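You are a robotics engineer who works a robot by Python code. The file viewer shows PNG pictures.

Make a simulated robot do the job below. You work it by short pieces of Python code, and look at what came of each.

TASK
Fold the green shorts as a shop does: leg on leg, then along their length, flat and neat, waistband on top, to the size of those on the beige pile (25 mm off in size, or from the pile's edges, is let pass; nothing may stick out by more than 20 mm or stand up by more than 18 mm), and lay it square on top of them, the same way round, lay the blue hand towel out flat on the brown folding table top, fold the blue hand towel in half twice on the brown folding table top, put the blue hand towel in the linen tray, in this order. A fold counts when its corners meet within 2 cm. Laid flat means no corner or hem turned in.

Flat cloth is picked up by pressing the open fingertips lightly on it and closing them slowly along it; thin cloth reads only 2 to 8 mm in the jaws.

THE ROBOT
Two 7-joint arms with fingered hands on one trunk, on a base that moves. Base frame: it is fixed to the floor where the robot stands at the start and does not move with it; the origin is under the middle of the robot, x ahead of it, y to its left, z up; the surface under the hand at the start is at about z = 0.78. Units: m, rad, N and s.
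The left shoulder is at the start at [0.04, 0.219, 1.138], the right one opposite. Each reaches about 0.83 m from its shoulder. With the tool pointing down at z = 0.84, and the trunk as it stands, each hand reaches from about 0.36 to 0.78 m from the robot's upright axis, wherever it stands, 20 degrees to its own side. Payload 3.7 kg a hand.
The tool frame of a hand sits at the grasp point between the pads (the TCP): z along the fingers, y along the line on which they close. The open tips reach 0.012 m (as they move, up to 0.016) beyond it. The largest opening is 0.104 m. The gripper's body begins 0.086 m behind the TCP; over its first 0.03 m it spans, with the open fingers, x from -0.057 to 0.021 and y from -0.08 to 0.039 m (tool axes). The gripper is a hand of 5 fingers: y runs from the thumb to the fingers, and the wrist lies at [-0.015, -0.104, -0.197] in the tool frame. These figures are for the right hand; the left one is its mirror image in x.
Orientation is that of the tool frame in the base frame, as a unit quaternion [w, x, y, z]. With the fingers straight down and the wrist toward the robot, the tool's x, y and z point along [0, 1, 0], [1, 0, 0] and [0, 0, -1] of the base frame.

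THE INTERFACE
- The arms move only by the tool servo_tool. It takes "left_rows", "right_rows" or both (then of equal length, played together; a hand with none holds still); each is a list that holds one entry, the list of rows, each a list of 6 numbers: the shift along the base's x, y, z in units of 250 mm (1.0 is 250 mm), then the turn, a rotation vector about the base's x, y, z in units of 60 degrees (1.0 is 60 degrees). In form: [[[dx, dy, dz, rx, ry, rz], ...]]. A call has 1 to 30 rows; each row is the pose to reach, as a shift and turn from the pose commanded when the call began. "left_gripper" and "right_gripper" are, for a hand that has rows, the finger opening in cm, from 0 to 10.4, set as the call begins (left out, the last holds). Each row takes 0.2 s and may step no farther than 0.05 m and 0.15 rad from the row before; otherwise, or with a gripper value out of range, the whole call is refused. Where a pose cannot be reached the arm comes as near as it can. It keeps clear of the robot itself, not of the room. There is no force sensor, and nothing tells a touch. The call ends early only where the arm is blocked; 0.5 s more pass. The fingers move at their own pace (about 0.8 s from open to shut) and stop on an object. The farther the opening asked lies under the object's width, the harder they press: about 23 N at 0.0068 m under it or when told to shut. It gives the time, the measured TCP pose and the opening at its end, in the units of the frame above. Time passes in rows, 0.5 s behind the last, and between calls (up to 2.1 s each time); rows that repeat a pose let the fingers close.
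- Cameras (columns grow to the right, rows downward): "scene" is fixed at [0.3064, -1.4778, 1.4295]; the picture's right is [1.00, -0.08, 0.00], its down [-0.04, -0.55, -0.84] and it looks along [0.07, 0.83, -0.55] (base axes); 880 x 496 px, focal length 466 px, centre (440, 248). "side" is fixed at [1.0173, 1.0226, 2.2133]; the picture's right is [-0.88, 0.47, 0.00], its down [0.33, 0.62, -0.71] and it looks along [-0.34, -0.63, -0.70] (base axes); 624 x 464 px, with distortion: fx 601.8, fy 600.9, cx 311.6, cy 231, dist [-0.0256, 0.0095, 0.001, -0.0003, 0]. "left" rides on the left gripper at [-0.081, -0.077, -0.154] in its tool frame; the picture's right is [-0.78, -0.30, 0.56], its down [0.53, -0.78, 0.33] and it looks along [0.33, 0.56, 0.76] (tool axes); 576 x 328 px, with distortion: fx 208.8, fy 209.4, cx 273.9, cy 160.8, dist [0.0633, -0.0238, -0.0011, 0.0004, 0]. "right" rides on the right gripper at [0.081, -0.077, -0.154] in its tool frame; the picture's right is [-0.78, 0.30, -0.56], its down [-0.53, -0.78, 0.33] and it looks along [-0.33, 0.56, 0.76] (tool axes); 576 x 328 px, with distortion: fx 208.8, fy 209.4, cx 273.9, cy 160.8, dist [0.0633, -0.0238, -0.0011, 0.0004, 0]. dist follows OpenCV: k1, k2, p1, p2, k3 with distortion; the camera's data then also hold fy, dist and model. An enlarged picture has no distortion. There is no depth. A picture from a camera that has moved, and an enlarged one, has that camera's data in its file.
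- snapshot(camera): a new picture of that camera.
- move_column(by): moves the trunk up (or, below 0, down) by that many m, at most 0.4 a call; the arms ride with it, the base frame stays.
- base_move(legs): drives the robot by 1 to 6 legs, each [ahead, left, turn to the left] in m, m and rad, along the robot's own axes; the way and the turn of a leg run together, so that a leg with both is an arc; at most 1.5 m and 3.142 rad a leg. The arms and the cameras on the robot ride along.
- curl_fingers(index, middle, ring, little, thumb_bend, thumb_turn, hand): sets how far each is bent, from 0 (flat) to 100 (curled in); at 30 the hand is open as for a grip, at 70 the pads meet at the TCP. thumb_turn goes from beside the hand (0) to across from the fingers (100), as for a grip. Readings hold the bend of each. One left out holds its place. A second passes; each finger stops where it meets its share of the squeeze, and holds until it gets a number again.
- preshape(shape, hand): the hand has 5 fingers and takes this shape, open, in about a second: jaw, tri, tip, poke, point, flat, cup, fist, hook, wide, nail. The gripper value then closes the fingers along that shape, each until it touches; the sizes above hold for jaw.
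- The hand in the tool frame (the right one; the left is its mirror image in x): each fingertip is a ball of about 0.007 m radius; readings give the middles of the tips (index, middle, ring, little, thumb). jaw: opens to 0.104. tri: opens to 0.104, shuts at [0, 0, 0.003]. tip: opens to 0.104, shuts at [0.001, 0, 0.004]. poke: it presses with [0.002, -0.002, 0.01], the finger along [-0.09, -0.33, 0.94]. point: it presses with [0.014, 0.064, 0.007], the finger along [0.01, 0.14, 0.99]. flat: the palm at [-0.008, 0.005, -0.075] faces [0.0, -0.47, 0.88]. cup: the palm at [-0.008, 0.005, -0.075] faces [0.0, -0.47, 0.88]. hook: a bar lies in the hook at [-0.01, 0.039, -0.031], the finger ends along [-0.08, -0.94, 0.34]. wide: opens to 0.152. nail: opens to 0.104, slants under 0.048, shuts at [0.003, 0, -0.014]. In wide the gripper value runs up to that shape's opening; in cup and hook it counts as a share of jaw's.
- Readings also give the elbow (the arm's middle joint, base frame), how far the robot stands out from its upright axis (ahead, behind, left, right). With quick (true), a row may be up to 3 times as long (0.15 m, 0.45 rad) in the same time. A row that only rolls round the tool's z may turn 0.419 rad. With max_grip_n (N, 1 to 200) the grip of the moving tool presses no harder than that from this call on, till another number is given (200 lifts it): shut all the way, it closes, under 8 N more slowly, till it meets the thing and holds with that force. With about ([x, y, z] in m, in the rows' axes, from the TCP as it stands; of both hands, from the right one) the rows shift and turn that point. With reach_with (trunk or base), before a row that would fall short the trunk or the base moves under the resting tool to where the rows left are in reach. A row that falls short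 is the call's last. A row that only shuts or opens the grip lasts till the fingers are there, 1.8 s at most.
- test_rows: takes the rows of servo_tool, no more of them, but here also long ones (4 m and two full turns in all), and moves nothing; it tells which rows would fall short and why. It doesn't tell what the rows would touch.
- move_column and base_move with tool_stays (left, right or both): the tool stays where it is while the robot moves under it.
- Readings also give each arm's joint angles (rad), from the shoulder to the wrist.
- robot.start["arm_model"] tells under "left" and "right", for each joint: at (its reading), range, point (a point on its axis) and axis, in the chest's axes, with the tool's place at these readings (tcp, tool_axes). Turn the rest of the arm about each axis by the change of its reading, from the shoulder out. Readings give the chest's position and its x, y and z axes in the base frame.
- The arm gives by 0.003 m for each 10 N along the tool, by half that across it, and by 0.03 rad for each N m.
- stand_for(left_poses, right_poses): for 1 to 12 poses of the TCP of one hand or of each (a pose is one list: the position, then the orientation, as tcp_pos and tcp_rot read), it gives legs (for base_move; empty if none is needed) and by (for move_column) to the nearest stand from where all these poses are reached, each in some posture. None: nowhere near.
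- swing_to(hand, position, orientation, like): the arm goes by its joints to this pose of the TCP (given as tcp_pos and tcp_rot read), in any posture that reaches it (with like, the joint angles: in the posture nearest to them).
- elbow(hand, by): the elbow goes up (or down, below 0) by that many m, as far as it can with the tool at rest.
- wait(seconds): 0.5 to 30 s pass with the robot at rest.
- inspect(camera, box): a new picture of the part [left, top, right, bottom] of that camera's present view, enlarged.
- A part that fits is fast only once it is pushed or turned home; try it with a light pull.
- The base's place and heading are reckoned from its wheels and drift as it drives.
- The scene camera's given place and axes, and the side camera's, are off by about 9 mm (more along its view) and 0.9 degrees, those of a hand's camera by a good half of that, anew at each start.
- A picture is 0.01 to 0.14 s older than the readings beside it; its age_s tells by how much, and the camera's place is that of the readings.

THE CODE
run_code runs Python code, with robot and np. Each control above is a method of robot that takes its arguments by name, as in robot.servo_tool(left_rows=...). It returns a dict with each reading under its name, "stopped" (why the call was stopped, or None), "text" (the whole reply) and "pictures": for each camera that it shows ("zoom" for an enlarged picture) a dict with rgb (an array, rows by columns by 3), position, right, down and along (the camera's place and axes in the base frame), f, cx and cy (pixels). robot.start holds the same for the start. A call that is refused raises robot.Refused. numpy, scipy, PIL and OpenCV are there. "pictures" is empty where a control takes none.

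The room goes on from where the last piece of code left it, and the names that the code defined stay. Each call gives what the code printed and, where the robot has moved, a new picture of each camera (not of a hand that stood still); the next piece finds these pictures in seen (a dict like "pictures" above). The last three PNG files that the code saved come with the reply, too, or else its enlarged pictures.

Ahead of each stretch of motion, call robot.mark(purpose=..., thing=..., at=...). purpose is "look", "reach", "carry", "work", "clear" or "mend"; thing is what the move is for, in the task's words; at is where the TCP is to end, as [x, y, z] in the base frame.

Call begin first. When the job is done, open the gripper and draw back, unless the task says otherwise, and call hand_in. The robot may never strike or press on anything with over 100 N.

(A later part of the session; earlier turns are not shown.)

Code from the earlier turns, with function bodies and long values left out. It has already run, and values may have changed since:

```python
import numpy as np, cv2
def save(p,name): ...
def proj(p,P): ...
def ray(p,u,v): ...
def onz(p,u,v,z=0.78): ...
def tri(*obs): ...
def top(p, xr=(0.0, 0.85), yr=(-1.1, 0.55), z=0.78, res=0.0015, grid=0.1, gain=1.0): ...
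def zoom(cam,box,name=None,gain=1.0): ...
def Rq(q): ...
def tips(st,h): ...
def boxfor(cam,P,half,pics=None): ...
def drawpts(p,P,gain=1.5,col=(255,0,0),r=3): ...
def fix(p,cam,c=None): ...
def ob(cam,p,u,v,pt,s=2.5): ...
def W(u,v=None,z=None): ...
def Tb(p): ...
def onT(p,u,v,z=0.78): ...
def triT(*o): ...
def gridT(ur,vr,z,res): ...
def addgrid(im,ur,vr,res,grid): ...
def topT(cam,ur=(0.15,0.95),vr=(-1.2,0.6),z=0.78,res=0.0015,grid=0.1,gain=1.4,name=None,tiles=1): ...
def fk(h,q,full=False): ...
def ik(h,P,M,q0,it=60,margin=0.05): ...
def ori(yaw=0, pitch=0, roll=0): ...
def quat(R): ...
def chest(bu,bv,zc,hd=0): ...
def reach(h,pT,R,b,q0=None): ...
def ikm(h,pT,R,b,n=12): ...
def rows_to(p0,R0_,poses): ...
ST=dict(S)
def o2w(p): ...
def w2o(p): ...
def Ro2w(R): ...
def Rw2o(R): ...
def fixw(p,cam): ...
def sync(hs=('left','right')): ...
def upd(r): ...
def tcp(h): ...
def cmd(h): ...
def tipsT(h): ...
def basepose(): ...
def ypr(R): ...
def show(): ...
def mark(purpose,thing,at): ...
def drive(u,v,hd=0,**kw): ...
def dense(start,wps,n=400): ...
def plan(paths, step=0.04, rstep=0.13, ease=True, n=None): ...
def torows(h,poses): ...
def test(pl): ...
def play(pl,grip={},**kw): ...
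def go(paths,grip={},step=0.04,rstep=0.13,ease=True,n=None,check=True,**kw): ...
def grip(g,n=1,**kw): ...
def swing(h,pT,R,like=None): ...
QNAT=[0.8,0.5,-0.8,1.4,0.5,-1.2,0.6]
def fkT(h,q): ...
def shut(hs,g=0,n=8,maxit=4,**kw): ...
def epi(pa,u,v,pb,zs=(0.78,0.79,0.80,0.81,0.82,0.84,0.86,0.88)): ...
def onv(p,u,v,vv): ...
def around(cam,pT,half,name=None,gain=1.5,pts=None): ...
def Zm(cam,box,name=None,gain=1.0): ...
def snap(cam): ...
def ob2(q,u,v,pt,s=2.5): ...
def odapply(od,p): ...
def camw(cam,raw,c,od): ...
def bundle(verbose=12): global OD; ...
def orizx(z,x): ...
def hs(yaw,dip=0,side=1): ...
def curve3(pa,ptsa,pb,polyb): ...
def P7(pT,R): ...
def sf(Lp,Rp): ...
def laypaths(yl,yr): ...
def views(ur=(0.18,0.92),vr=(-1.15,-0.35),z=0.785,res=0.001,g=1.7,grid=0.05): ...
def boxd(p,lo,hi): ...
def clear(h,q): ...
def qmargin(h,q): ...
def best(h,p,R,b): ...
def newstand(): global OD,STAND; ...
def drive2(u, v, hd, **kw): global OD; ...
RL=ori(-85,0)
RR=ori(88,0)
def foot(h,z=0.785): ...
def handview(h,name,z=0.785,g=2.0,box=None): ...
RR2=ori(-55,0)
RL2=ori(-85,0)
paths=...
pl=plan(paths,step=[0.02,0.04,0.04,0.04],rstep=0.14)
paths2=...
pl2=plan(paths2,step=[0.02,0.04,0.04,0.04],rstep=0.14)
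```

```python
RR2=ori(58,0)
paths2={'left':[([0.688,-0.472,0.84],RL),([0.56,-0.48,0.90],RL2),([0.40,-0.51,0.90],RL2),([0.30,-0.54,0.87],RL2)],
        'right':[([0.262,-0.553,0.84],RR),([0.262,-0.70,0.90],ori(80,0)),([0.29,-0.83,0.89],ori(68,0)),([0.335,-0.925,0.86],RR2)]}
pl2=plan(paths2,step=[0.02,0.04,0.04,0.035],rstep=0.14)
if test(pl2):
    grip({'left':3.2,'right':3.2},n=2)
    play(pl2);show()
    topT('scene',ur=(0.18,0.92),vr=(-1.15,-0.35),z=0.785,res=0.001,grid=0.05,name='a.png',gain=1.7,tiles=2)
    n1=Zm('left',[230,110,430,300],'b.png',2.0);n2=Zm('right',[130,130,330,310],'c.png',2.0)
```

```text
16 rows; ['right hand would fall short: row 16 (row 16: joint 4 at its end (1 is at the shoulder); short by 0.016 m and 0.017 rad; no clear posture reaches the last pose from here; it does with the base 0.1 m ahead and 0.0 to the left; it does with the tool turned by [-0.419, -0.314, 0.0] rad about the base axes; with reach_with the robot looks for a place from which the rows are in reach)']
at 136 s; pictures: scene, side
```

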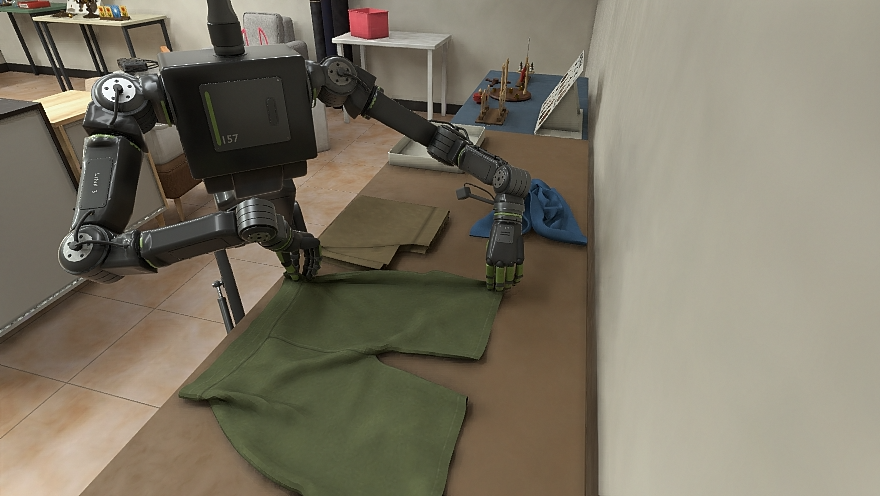

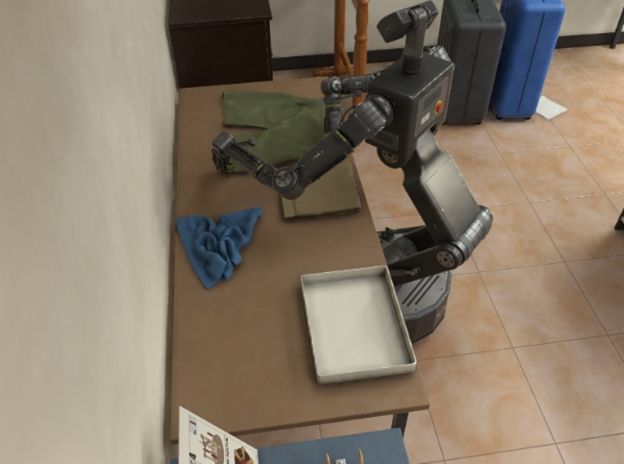

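```python
SEEDS=[QNAT,[0.4,1.0,-0.6,2.0,0.8,-1.3,0.5],[1.2,0.8,-1.3,1.8,0.8,-1.1,1.0]]
def best2(h,p,R,b,seeds):
    o=(-9,)
    for s in seeds:
        q,e=reach(h,p,R,b,s)
        if e<0.002:
            sc=float(min(clear(h,q)*5,qmargin(h,q),q[3]-0.3))
            if sc>o[0]: o=(round(sc,2),q.round(2).tolist())
    return o
sl=[ST['left_joint angles'],[-0.5,1.3,0.6,2.3,1.87,-1.04,-0.58],[0.3,1.0,-0.4,2.2,1.2,-1.3,0.0]];sr=[ST['right_joint angles'],[1.2,0.4,-1.0,1.0,-1.4,1.5,2.0]]
for hd in (-20,-30,-40):
  for bu,bv in ((0.02,-0.42),(0.02,-0.48),(0.02,-0.54),(-0.03,-0.54)):
    b=(bu,bv,1.138,hd)
    print(hd,bu,bv,'Lw',best2('left',[0.27,-0.54,0.795],ori(-85,0),b,sl)[0],'Rs',best2('right',[0.34,-0.97,0.80],ori(58,0),b,sr)[0],'| Lh',best2('left',[0.69,-0.47,0.795],ori(-85,0),b,sl)[0],'Rw',best2('right',[0.27,-0.54,0.795],ori(88,0),b,sr)[0])
```

```text
-20 0.02 -0.42 Lw 0.05 Rs 0.59 | Lh 0.24 Rw 0.31
-20 0.02 -0.48 Lw -0.05 Rs 0.72 | Lh 0.39 Rw 0.21
-20 0.02 -0.54 Lw -9 Rs 0.83 | Lh 0.45 Rw 0.11
-20 -0.03 -0.54 Lw 0.08 Rs 0.77 | Lh -9 Rw 0.34
-30 0.02 -0.42 Lw 0.03 Rs 0.47 | Lh 0.63 Rw 0.41
-30 0.02 -0.48 Lw -9 Rs 0.62 | Lh 0.7 Rw 0.26
-30 0.02 -0.54 Lw -9 Rs 0.72 | Lh 0.69 Rw 0.11
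-30 -0.03 -0.54 Lw -9 Rs 0.69 | Lh 0.23 Rw 0.32
-40 0.02 -0.42 Lw -9 Rs -9 | Lh 0.79 Rw 0.46
-40 0.02 -0.48 Lw -9 Rs 0.56 | Lh 0.79 Rw 0.27
-40 0.02 -0.54 Lw -9 Rs 0.65 | Lh 0.82 Rw 0.07
-40 -0.03 -0.54 Lw -9 Rs 0.58 | Lh 0.54 Rw 0.27
at 136 s; pictures: none, as the robot has not moved
```

```python
for zc in (1.138,1.18):
 for hd in (-25,-32):
  for bu,bv in ((0.03,-0.38),(0.03,-0.41),(0.0,-0.41)):
    b=(bu,bv,zc,hd)
    print(zc,hd,bu,bv,'Lw',best2('left',[0.265,-0.54,0.795],ori(-88,0),b,sl),'Rs',best2('right',[0.34,-0.97,0.80],ori(55,0),b,sr)[0],'| Lh',best2('left',[0.69,-0.47,0.795],ori(-85,0),b,sl)[0],'Rw',best2('right',[0.27,-0.54,0.795],ori(88,0),b,sr)[0])
```

```text
1.138 -25 0.03 -0.38 Lw (0.07, [0.42, 0.33, -1.05, 2.23, 0.47, -1.45, 0.2]) Rs 0.4 | Lh 0.46 Rw 0.4
1.138 -25 0.03 -0.41 Lw (0.0, [0.36, 0.41, -1.02, 2.32, 0.48, -1.44, 0.18]) Rs 0.57 | Lh 0.54 Rw 0.34
1.138 -25 0.0 -0.41 Lw (0.14, [0.4, 0.45, -0.96, 2.27, 0.58, -1.4, 0.13]) Rs 0.48 | Lh 0.19 Rw 0.48
1.138 -32 0.03 -0.38 Lw (0.07, [0.36, 0.41, -0.99, 2.31, 0.42, -1.46, 0.27]) Rs 0.06 | Lh 0.68 Rw 0.48
1.138 -32 0.03 -0.41 Lw (-0.01, [0.29, 0.5, -0.95, 2.4, 0.43, -1.45, 0.25]) Rs 0.43 | Lh 0.74 Rw 0.4
1.138 -32 0.0 -0.41 Lw (0.12, [0.33, 0.55, -0.9, 2.35, 0.53, -1.39, 0.21]) Rs 0.18 | Lh 0.5 Rw 0.53
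1.18 -25 0.03 -0.38 Lw (0.1, [0.33, 0.35, -1.05, 2.15, 0.41, -1.33, 0.13]) Rs 0.25 | Lh 0.31 Rw 0.42
1.18 -25 0.03 -0.41 Lw (0.05, [0.25, 0.42, -1.0, 2.23, 0.42, -1.32, 0.09]) Rs 0.53 | Lh 0.41 Rw 0.36
1.18 -25 0.0 -0.41 Lw (0.17, [0.3, 0.45, -0.96, 2.18, 0.51, -1.29, 0.05]) Rs 0.34 | Lh -0.17 Rw 0.49
1.18 -32 0.03 -0.38 Lw (0.1, [0.26, 0.43, -0.99, 2.22, 0.36, -1.33, 0.19]) Rs -9 | Lh 0.58 Rw 0.5
1.18 -32 0.03 -0.41 Lw (0.04, [0.17, 0.5, -0.94, 2.3, 0.36, -1.31, 0.16]) Rs 0.29 | Lh 0.64 Rw 0.42
1.18 -32 0.0 -0.41 Lw (0.15, [0.22, 0.54, -0.89, 2.26, 0.46, -1.27, 0.12]) Rs -0.17 | Lh 0.36 Rw 0.55
at 136 s; pictures: none, as the robot has not moved
```

```python
mark('clear','green shorts',[0.66,-0.48,0.89])
grip({'left':3.2,'right':3.2},n=2)
go({'left':[([0.688,-0.472,0.835],RL),([0.64,-0.52,0.90],ori(-95,0))],'right':[([0.262,-0.553,0.835],RR),([0.25,-0.68,0.90],ori(62,0))]},step=[0.02,0.04])
mark('mend','green shorts',[0.335,-0.925,0.86])
drive2(0.01,-0.41,-27);show()
RR2=ori(56,0);RL2=ori(-88,0)
paths2={'left':[([0.45,-0.48,0.90],ori(-82,0)),([0.285,-0.545,0.86],RL2)],'right':[([0.31,-0.82,0.895],ori(65,0)),([0.335,-0.925,0.86],RR2)]}
go(paths2);show()
topT('scene',ur=(0.18,0.92),vr=(-1.15,-0.35),z=0.785,res=0.001,grid=0.05,name='a.png',gain=1.7,tiles=2)
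n1=Zm('left',[230,110,430,300],'b.png',2.0);n2=Zm('right',[130,130,330,310],'c.png',2.0)
```

```text
7 rows; ['every row is in reach']
t 140.4 base [ 6.0000e-03 -4.1300e-01 -2.7482e+01] chest z 1.1374
left [ 0.6223 -0.3883  0.9008] [-76.4  -0.    0.1] w 0.0328 q [ 0.8   0.86 -0.48  1.52  1.37 -1.39 -0.54] elb [ 0.4 -0.1  1. ]
right [ 0.3038 -0.6642  0.9033] [80.7  0.1  0. ] w 0.0333 q [ 0.94  0.65 -0.87  1.9  -1.48  1.53  2.33] elb [ 0.05 -0.89  1.  ]
11 rows; ['every row is in reach']
t 143.7 base [ 5.0000e-03 -4.1300e-01 -2.7482e+01] chest z 1.1376
left [ 0.2853 -0.548   0.859 ] [-88.   -0.2   0.3] w 0.0328 q [ 0.61  0.49 -0.94  2.37  0.74 -1.52  0.3 ] elb [ 0.36 -0.2   0.91]
right [ 0.3357 -0.9257  0.859 ] [55.8  0.2  0.2] w 0.0333 q [ 0.99  0.8  -0.76  1.17 -1.46  1.53  1.89] elb [ 0.02 -0.92  1.02]
at 144 s; pictures: scene, right, left, side, a.png, b.png, c.png
```

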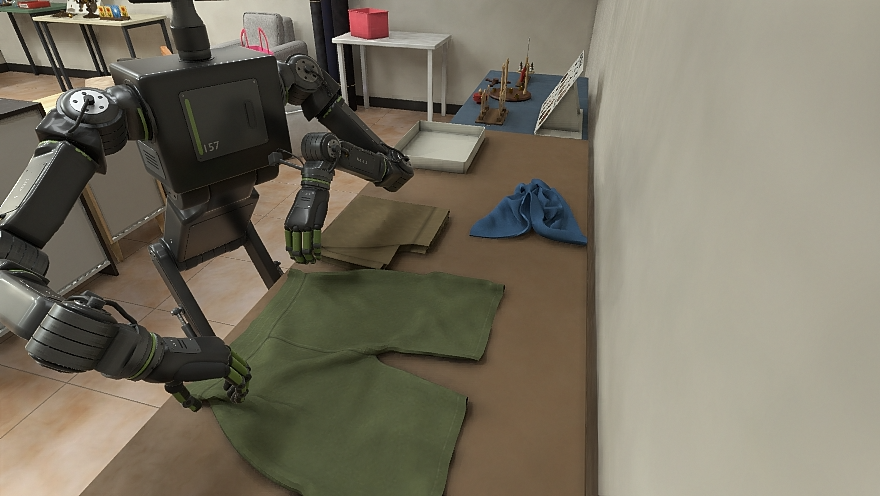

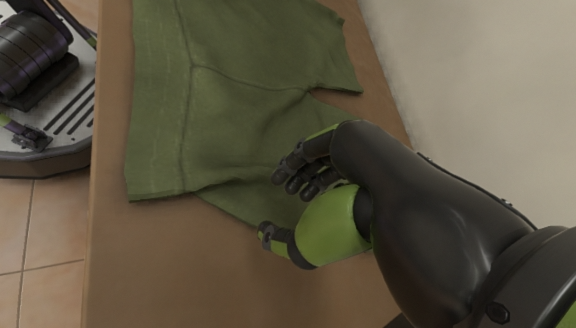

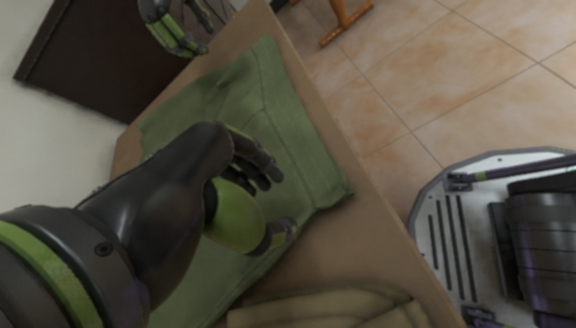

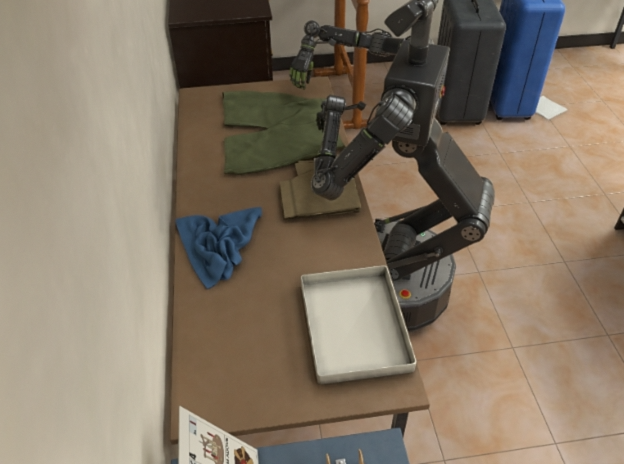

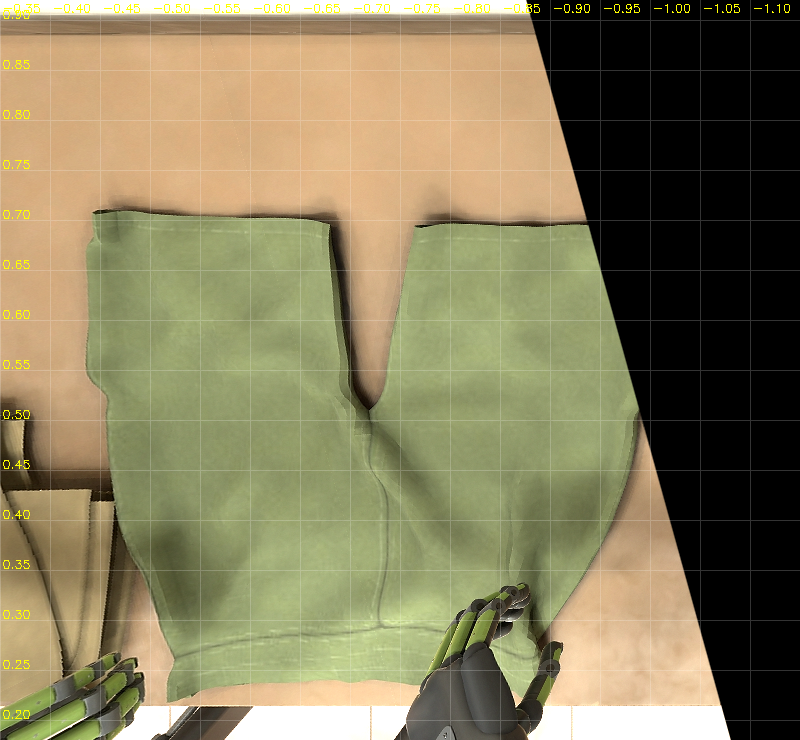

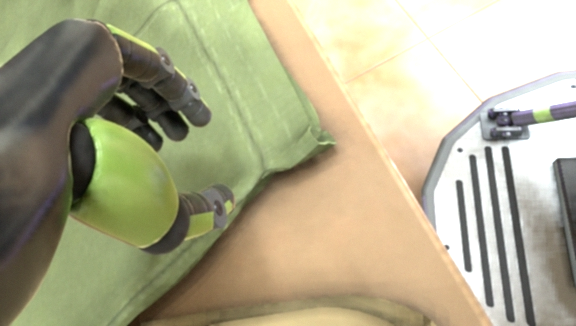

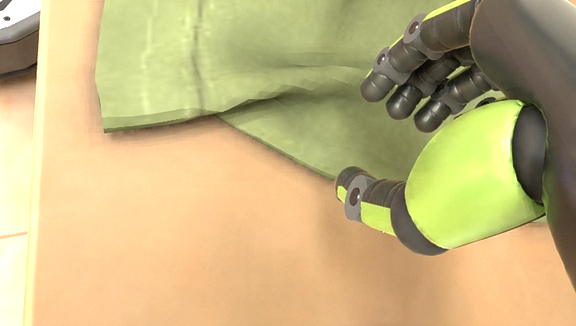

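```python
A=topT('left',ur=(0.2,0.45),vr=(-0.65,-0.43),z=0.787,res=0.0005,grid=0.02,gain=2.0)
B=topT('scene',ur=(0.2,0.45),vr=(-0.65,-0.43),z=0.787,res=0.0005,grid=0.02,gain=2.0)
save(np.hstack([A,B]),'a.png')
A=topT('right',ur=(0.2,0.45),vr=(-1.02,-0.80),z=0.783,res=0.0005,grid=0.02,gain=1.7)
B=topT('scene',ur=(0.2,0.45),vr=(-1.02,-0.80),z=0.783,res=0.0005,grid=0.02,gain=1.7)
save(np.hstack([A,B]),'b.png')
TRw=tipsT('right');d3=around('scene',TRw,73,'c.png',pts=TRw);print(proj(d3,W(TRw)).round())
```

```text
[[459. 191.]
 [475. 233.]
 [492. 268.]
 [514. 270.]
 [264. 305.]]
at 144 s; pictures: a.png, b.png, c.png
```

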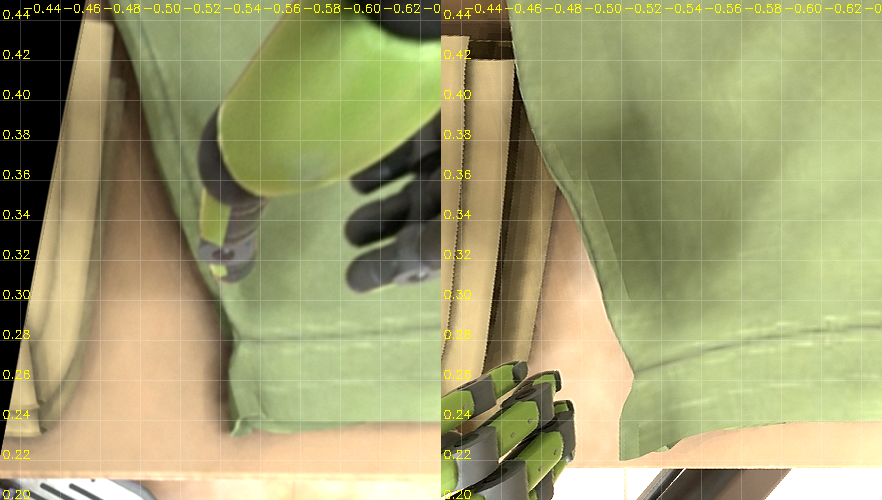

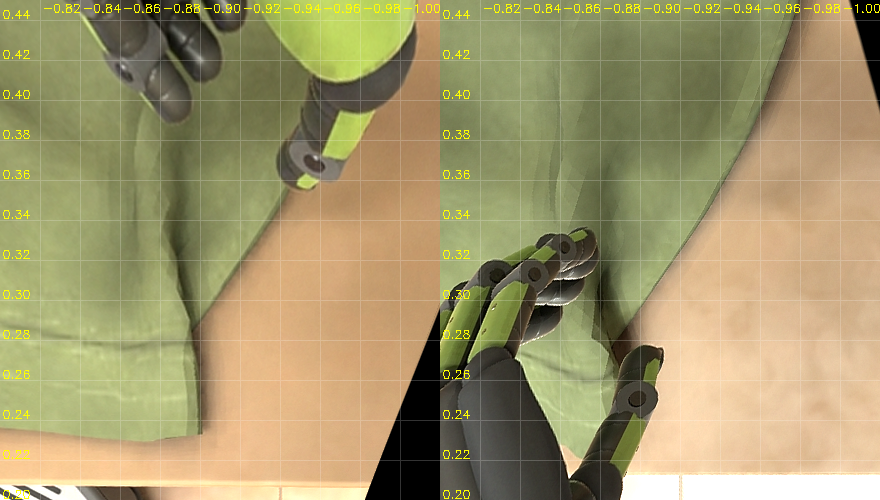

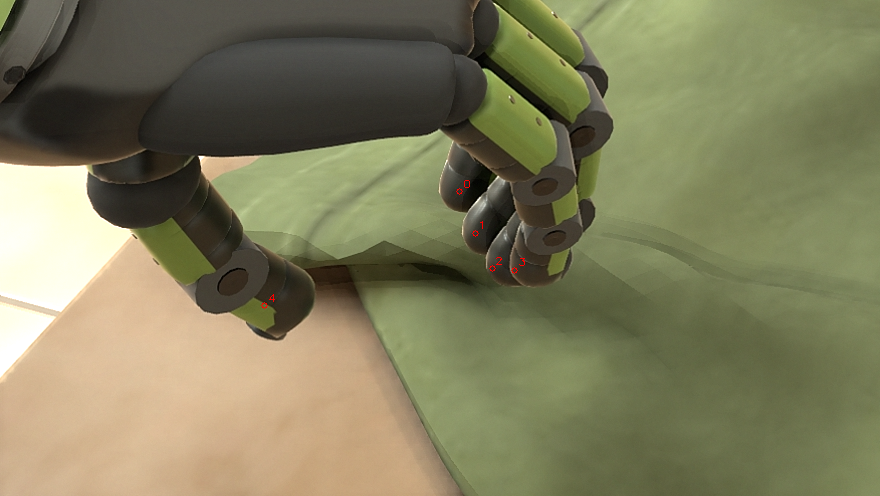

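```python
TRo=tips(ST,'right')
ob2(d3,285,300,TRo[4],5);ob2(d3,465,187,TRo[0],5);ob2(d3,487,225,TRo[1],5);ob2(d3,510,262,TRo[2],6)
bundle(4)
mark('mend','green shorts',[0.262,-0.556,0.794])
upd(robot.elbow(hand='left',by=0.08));show()
gl=np.array([0.263,-0.557,0.794]);gr=np.array([0.343,-0.931,0.7935])
go({'left':[(gl+[0,0,0.03],RL2)],'right':[(gr+[0,0,0.03],RR2)]},grip={'left':3.6,'right':3.6},step=0.025)
show()
n1=handview('left','a.png');n2=handview('right','b.png')
```

```text
rms 0.55 OD [-0.     0.013  0.004] base [ 6.60000e-03 -4.11100e-01 -2.73522e+01]
  scene tip [-1.1 -0.1]
  scene tip [ 1.6 -0.3]
  scene tip [0.4 0.4]
  scene tip [-0.6  0. ]
t 145.0 base [ 7.0000e-03 -4.1100e-01 -2.7352e+01] chest z 1.1354
left [ 0.2865 -0.5455  0.8594] [-87.9  -0.1  -0. ] w 0.0328 q [ 0.95  0.64 -1.27  2.37  0.82 -1.29  0.54] elb [ 0.42 -0.18  0.99]
right [ 0.3379 -0.9233  0.8594] [56.1  0.1  0.3] w 0.0333 q [ 0.99  0.81 -0.76  1.17 -1.46  1.53  1.89] elb [ 0.02 -0.91  1.02]
4 rows; ['every row is in reach']
t 146.1 base [ 7.0000e-03 -4.1100e-01 -2.7352e+01] chest z 1.1363
left [ 0.2625 -0.5584  0.8249] [-87.9  -0.1  -0. ] w 0.0363 q [ 0.87  0.57 -1.36  2.34  0.66 -1.28  0.58] elb [ 0.4  -0.2   0.96]
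right [ 0.3432 -0.9309  0.8237] [56.1  0.1  0.3] w 0.036 q [ 0.96  0.76 -0.78  1.06 -1.48  1.49  1.8 ] elb [ 0.03 -0.9   1.01]
at 146 s; pictures: scene, right, left, side, a.png, b.png
```

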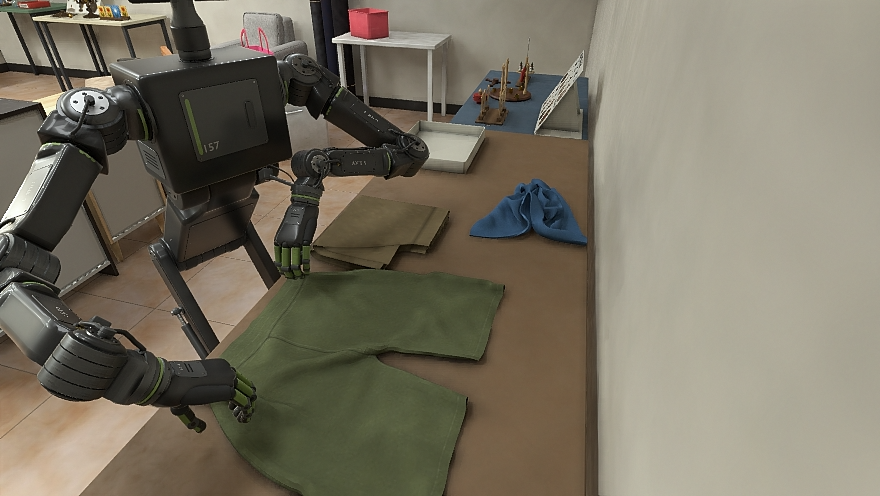

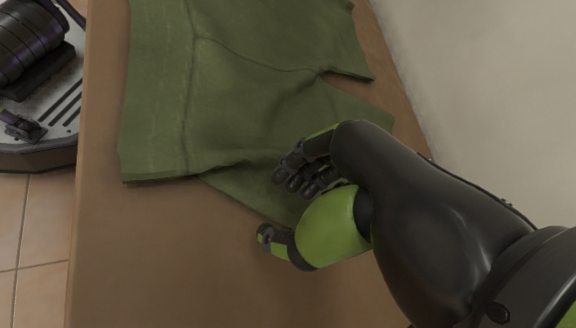

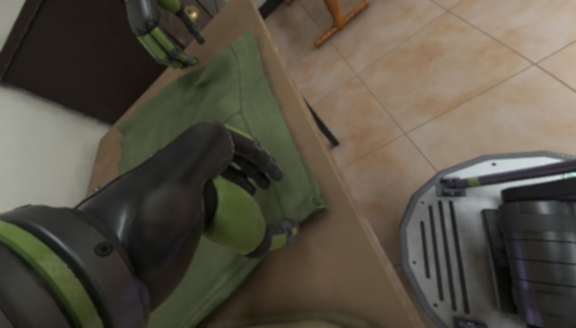

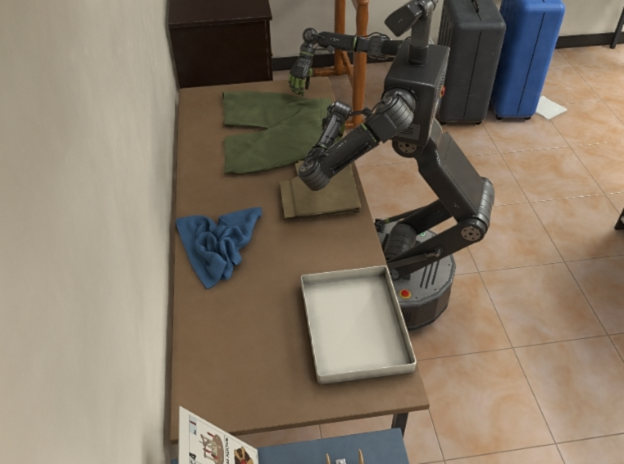

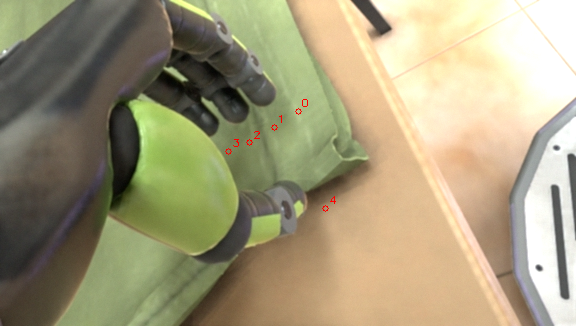

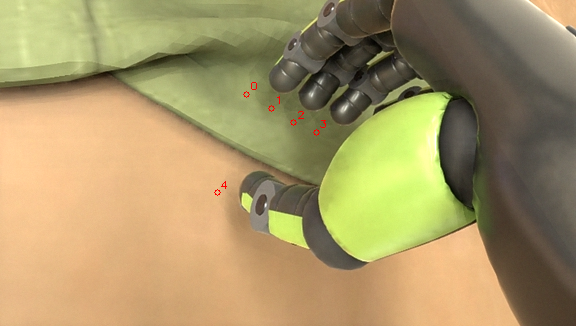

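```python
gl=gl+[0,0.002,0]
go({'left':[(gl+[0,0,0.012],RL2),(gl,RL2)],'right':[(gr+[0,0,0.012],RR2),(gr,RR2)]},step=[0.015,0.008],check=False)
shut(['left','right'],n=8)
print(ST['left_fingertips'],ST['right_fingertips'])
go({'left':[(gl+[0,0,0.02],RL2),(gl+[0.0,-0.003,0.04],RL2)],'right':[(gr+[-0.002,-0.008,0.018],RR2),(gr+[-0.008,-0.027,0.035],RR2)]},step=0.012)
show()
topT('scene',ur=(0.18,0.92),vr=(-1.15,-0.35),z=0.80,res=0.001,grid=0.05,name='a.png',gain=1.7,tiles=2)
n1=Zm('left',[180,0,420,280],'b.png',2.0);n2=Zm('right',[80,0,330,280],'c.png',2.0)
```

```text
t 150.4 w [0.0, 0.0] [[70.0, 71.0, 72.0, 72.0, 69.0, 100.0], [72.0, 72.0, 72.0, 72.0, 70.0, 100.0]] [[0.2641, -0.5573, 0.7949], [0.3438, -0.9314, 0.7922]]
[[-0.0066, 0.0038, 0.0037], [0.0122, 0.0032, 0.0038], [0.0282, 0.0007, 0.0001], [0.0431, 0.0014, -0.0114], [-0.0006, -0.0107, 0.0038]] [[0.0067, -0.0011, 0.0026], [-0.0123, -0.0013, 0.003], [-0.0272, 0.0004, 0.0007], [-0.0415, 0.0017, -0.012], [-0.0024, 0.0037, -0.0001]]
6 rows; ['every row is in reach']
t 152.3 base [ 7.0000e-03 -4.1100e-01 -2.7352e+01] chest z 1.1363
left [ 0.2629 -0.56    0.8336] [-87.9  -0.    0. ] w 0.0 q [ 0.88  0.56 -1.34  2.34  0.68 -1.3   0.58] elb [ 0.41 -0.2   0.96]
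right [ 0.336  -0.9596  0.8289] [56.   0.2  0.2] w 0.0 q [ 1.01  0.76 -0.78  0.94 -1.47  1.54  1.71] elb [ 0.04 -0.91  1.02]
at 155 s; pictures: scene, right, left, side, a.png, b.png, c.png
```

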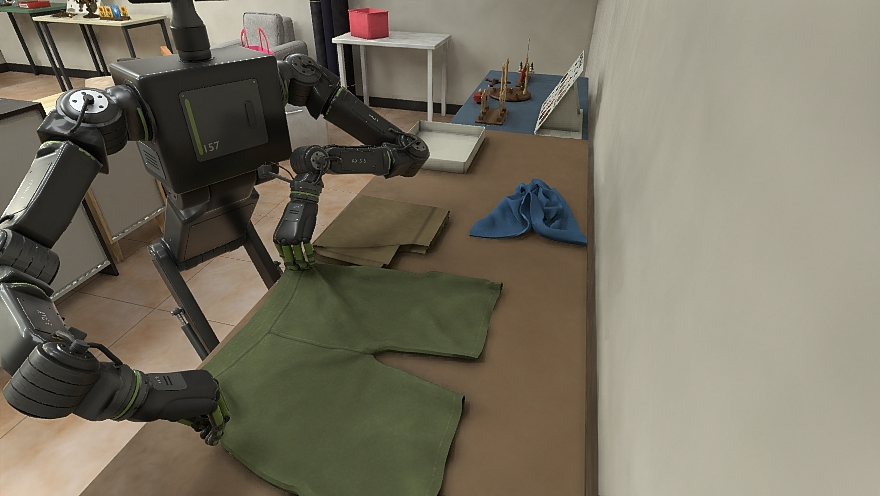

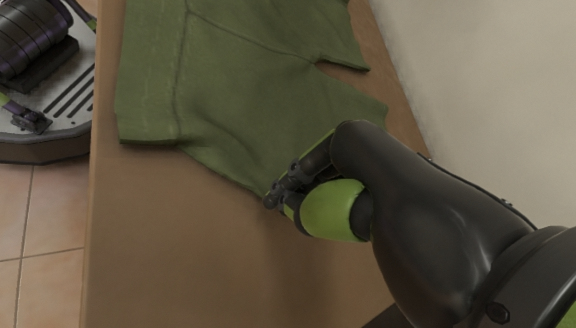

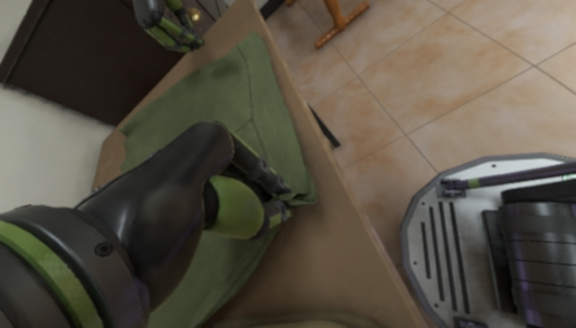

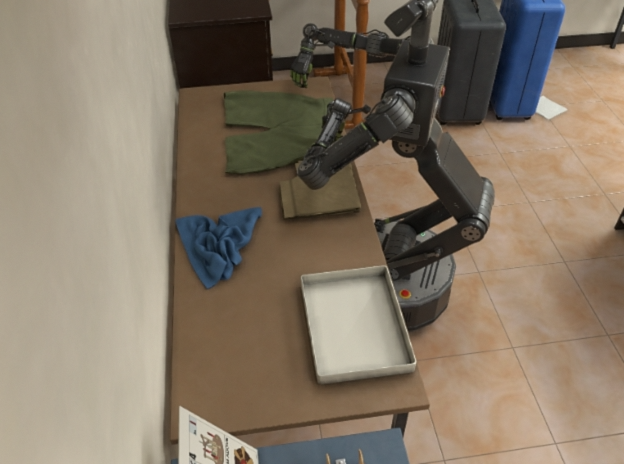

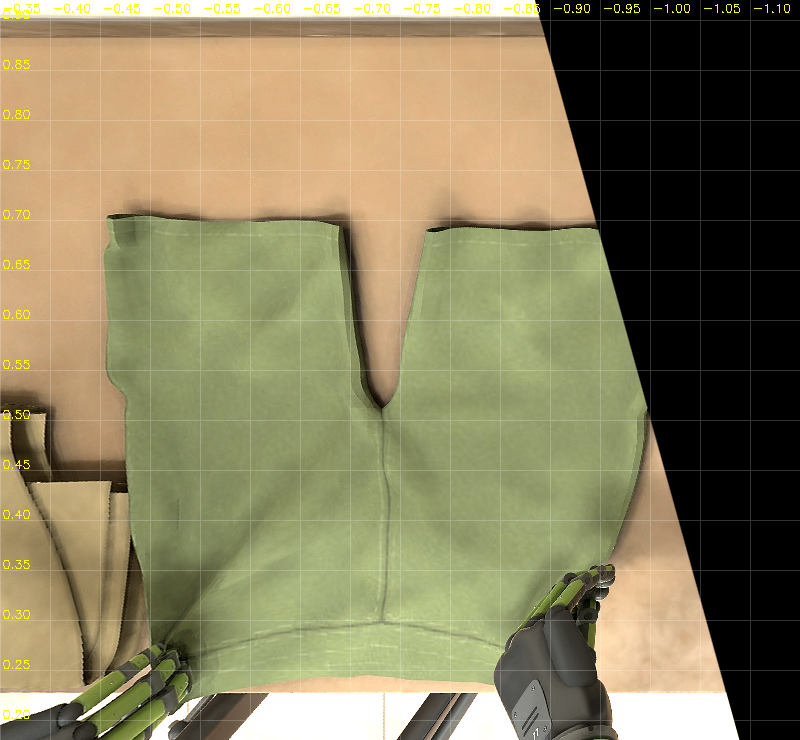

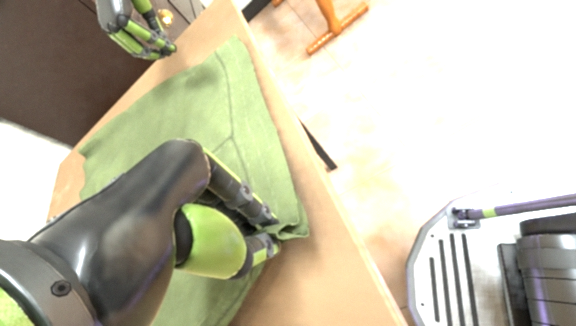

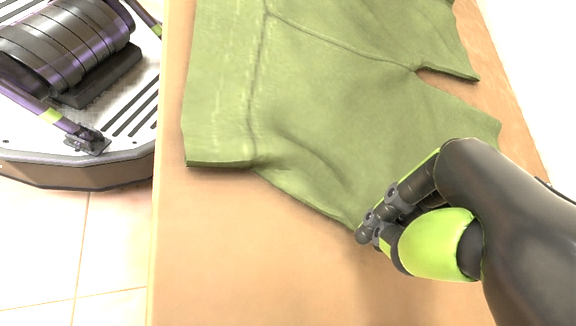

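```python
Zm('scene',[150,370,296,480],'a.png',2.0);Zm('left',[130,10,290,110],'b.png',2.0)
A=topT('right',ur=(0.2,0.5),vr=(-1.04,-0.68),z=0.785,res=0.0005,grid=0.02,gain=1.7,name='c.png')
print(ST['right_fingertips'])
```

```text
[[0.0069, -0.001, 0.0021], [-0.0113, 0.0024, 0.0033], [-0.0266, 0.0036, 0.0001], [-0.0419, 0.0051, -0.0121], [-0.0019, 0.0082, -0.0017]]
at 158 s; pictures: a.png, b.png, c.png
```

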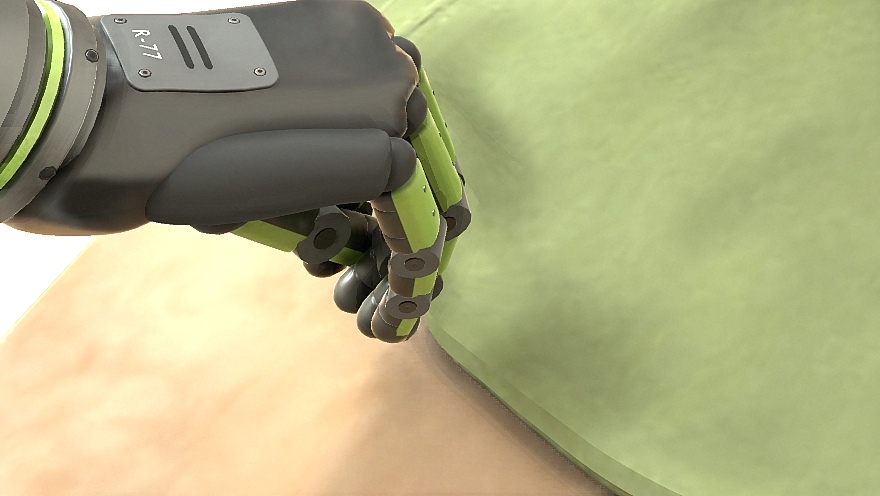

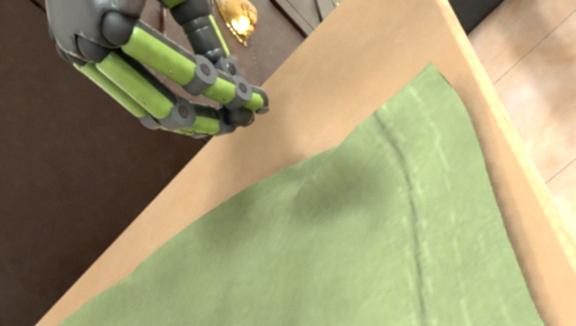

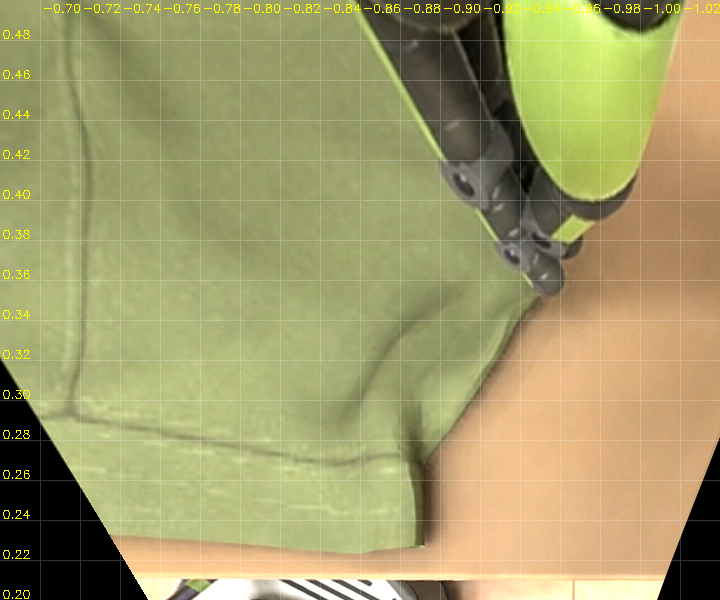

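```python
o1=Zm('right',[105,90,215,175],'a.png',1.9);o2=Zm('right',[90,0,250,110],'b.png',1.9);o3=Zm('left',[240,100,350,230],'c.png',1.9)
```

```text
at 161 s; pictures: a.png, b.png, c.png
```

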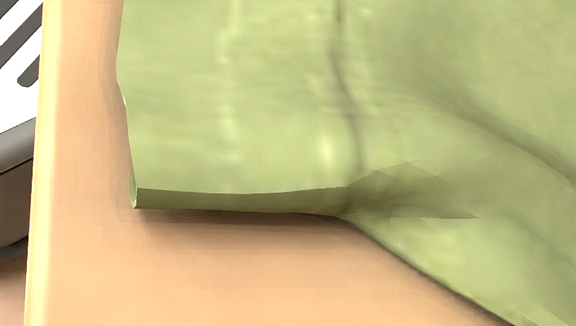

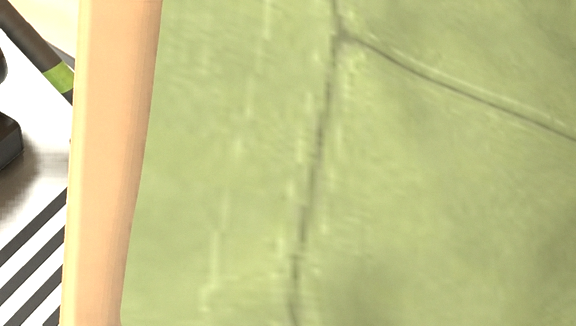

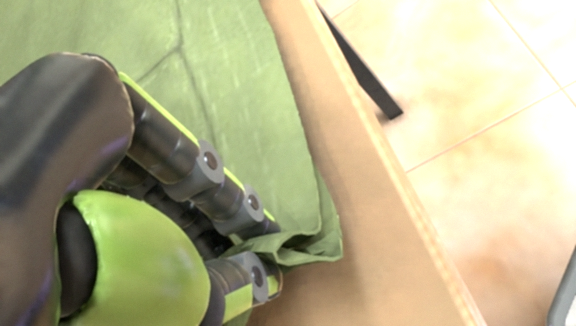

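```python
o4=Zm('left',[130,10,290,110])
J=triT((o2,339,34),(o3,181,46));print('junction',J)
C=triT((o1,137,188),(o4,431,63));print('corner top',C)
print('corner low',onT(o1,136,208,0.783),onT(o1,345,218,0.783), 'band line edge',triT((o1,358,183),(o4,374,111)))
print(np.linalg.norm(J[0]-C[0]),np.linalg.norm(J[0]-tcp('left')))
p=Zm('side',[205,80,345,185],'a.png',1.7)
topT('side',ur=(0.18,0.92),vr=(-1.15,-0.35),z=0.785,res=0.001,grid=0.05,name='b.png',gain=1.7,tiles=2);
```

```text
junction (array([ 0.2893, -0.7192,  0.7869]), [0.0021, 0.0021])
corner top (array([ 0.2271, -0.8921,  0.7954]), [0.0004, 0.0004])
corner low [ 0.22726426 -0.89119126  0.783     ] [ 0.26863083 -0.89130182  0.783     ] band line edge (array([ 0.2676, -0.8897,  0.7995]), [0.0008, 0.0008])
0.18394428504305324 0.1679711865939091
at 165 s; pictures: a.png, b.png
```

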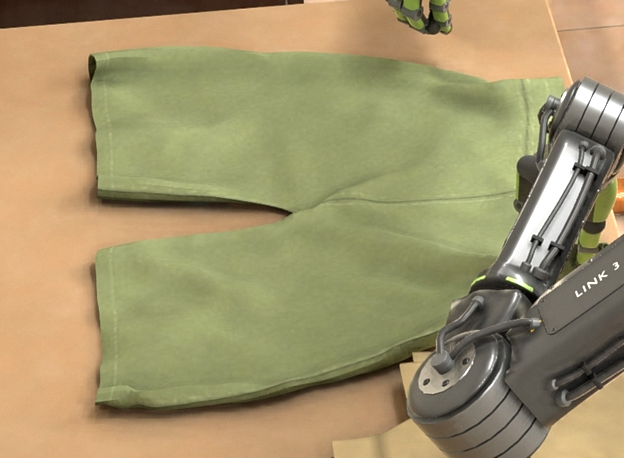

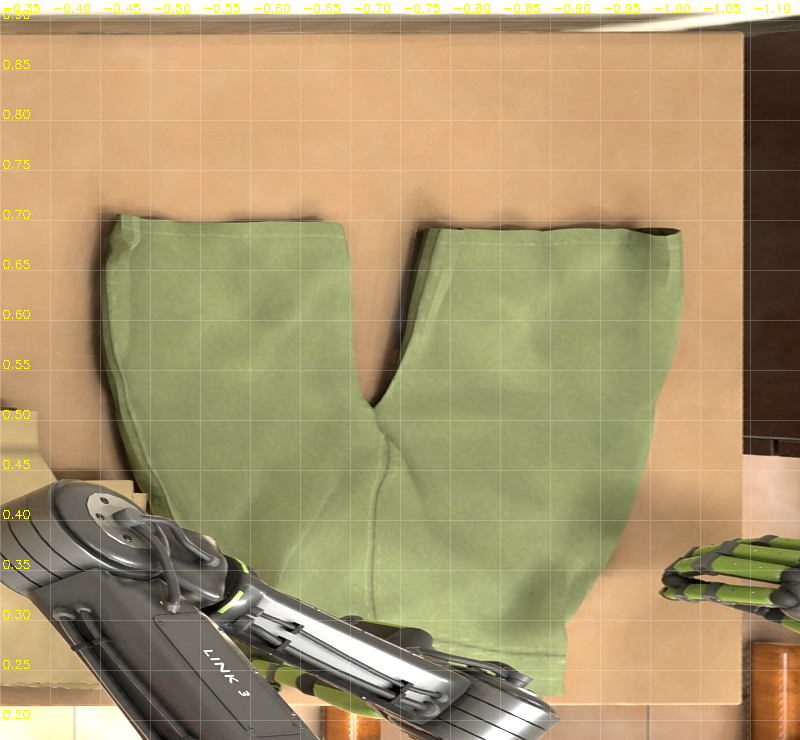

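```python
mark('reach','green shorts',[0.684,-0.478,0.825])
go({'left':[([0.262,-0.553,0.799],RL2)]},step=0.015)
grip({'left':3.4},n=2)
paths={'left':[([0.262,-0.553,0.835],RL2),([0.42,-0.50,0.885],RL2),([0.60,-0.48,0.875],RL),([0.683,-0.478,0.832],RL)],
       'right':[([0.33,-0.94,0.85],RR2),([0.31,-0.86,0.87],ori(62,0)),([0.28,-0.70,0.87],ori(78,0)),([0.264,-0.558,0.832],RR)]}
go(paths,grip={'left':3.8,'right':3.6},step=[0.02,0.04,0.04,0.035]);show()
n1=handview('left','a.png');n2=handview('right','b.png')
n3=around('side',[0.67,-0.48,0.80],52,'c.png',1.8,pts=np.vstack([tipsT('left'),foot('left')]))
```

```text
4 rows; ['every row is in reach']
18 rows; ['every row is in reach']
t 173.2 base [ 7.0000e-03 -4.1100e-01 -2.7352e+01] chest z 1.1363
left [ 0.6819 -0.4805  0.8322] [-85.3  -0.1   0.2] w 0.0382 q [ 1.17  0.59 -1.04  0.87  1.62 -1.15 -0.93] elb [ 0.44 -0.21  1.04]
right [ 0.2658 -0.5609  0.8291] [88.1  0.  -0.2] w 0.0357 q [ 0.79  0.53 -1.06  2.05 -1.72  1.41  2.41] elb [ 0.06 -0.85  0.95]
at 173 s; pictures: scene, right, left, side, a.png, b.png, c.png
```

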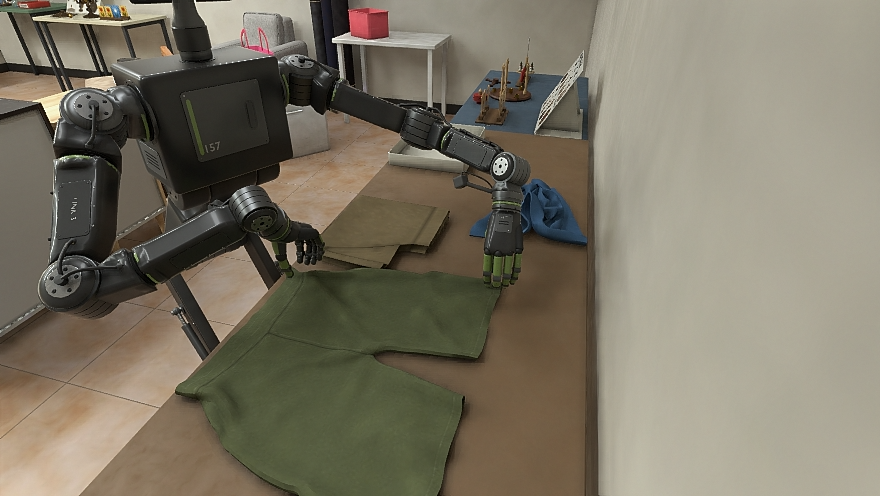

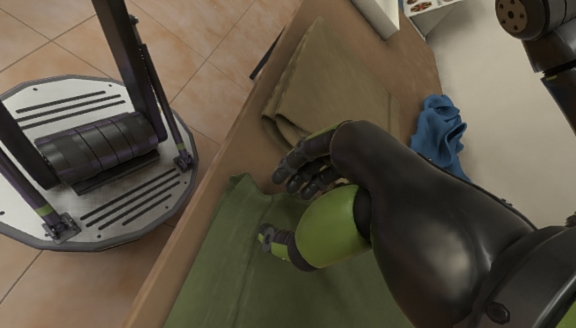

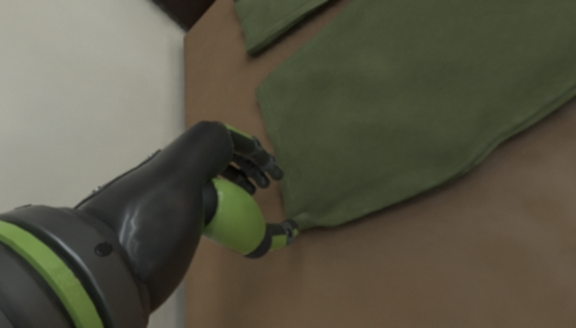

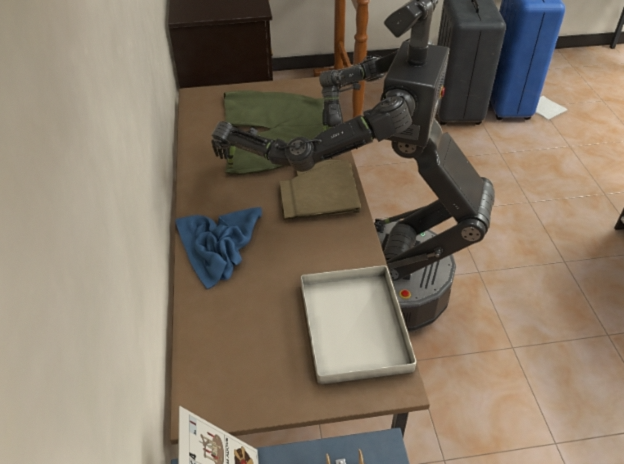

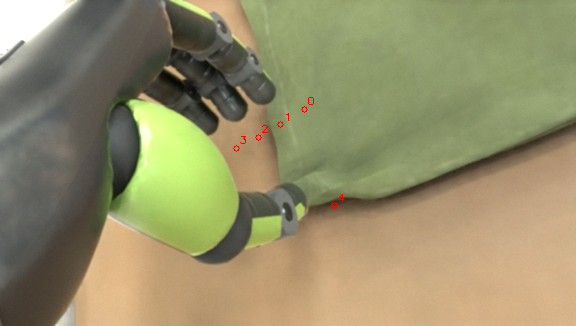

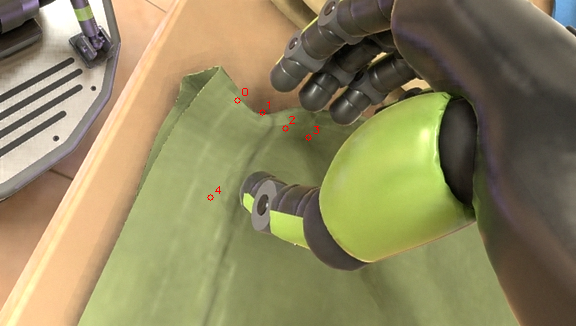

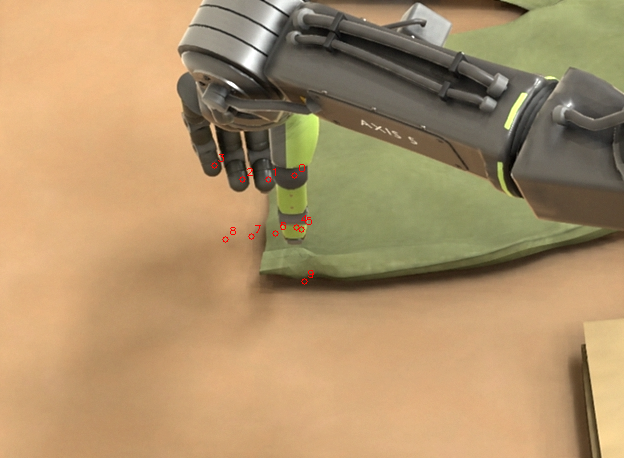

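```python
def nudge(h,p):
    # command that brings the measured TCP to p
    return np.array(p,float)+(cmd(h)[0]-tcp(h))*[1,1,0]
gl=nudge('left',[0.678,-0.468,0.7935]);gr=nudge('right',[0.261,-0.549,0.794])
go({'left':[(gl+[0,0,0.016],RL),(gl,RL)],'right':[(gr+[0,0,0.016],RR),(gr,RR)]},step=[0.015,0.009],check=False)
shut(['left','right'],n=8)
print(ST['left_fingertips'],ST['right_fingertips'])
n1=Zm('left',[220,140,360,260],'a.png',2.2);n2=Zm('right',[200,140,340,260],'b.png',2.2)
```

```text
t 177.4 w [0.0, 0.0] [[69.0, 71.0, 72.0, 72.0, 70.0, 100.0], [68.0, 70.0, 72.0, 72.0, 70.0, 100.0]] [[0.6796, -0.4662, 0.7936], [0.2599, -0.545, 0.7947]]
[[-0.0076, 0.0032, 0.0039], [0.0097, 0.0037, 0.0049], [0.0276, -0.0014, -0.0003], [0.0431, 0.0021, -0.0117], [0.0012, -0.0103, 0.0044]] [[0.0073, 0.0048, 0.0049], [-0.0098, 0.0036, 0.0048], [-0.0281, -0.0007, -0.0001], [-0.0428, 0.0022, -0.0118], [0.0004, -0.0113, 0.0039]]
at 177 s; pictures: scene, right, left, side, a.png, b.png
```

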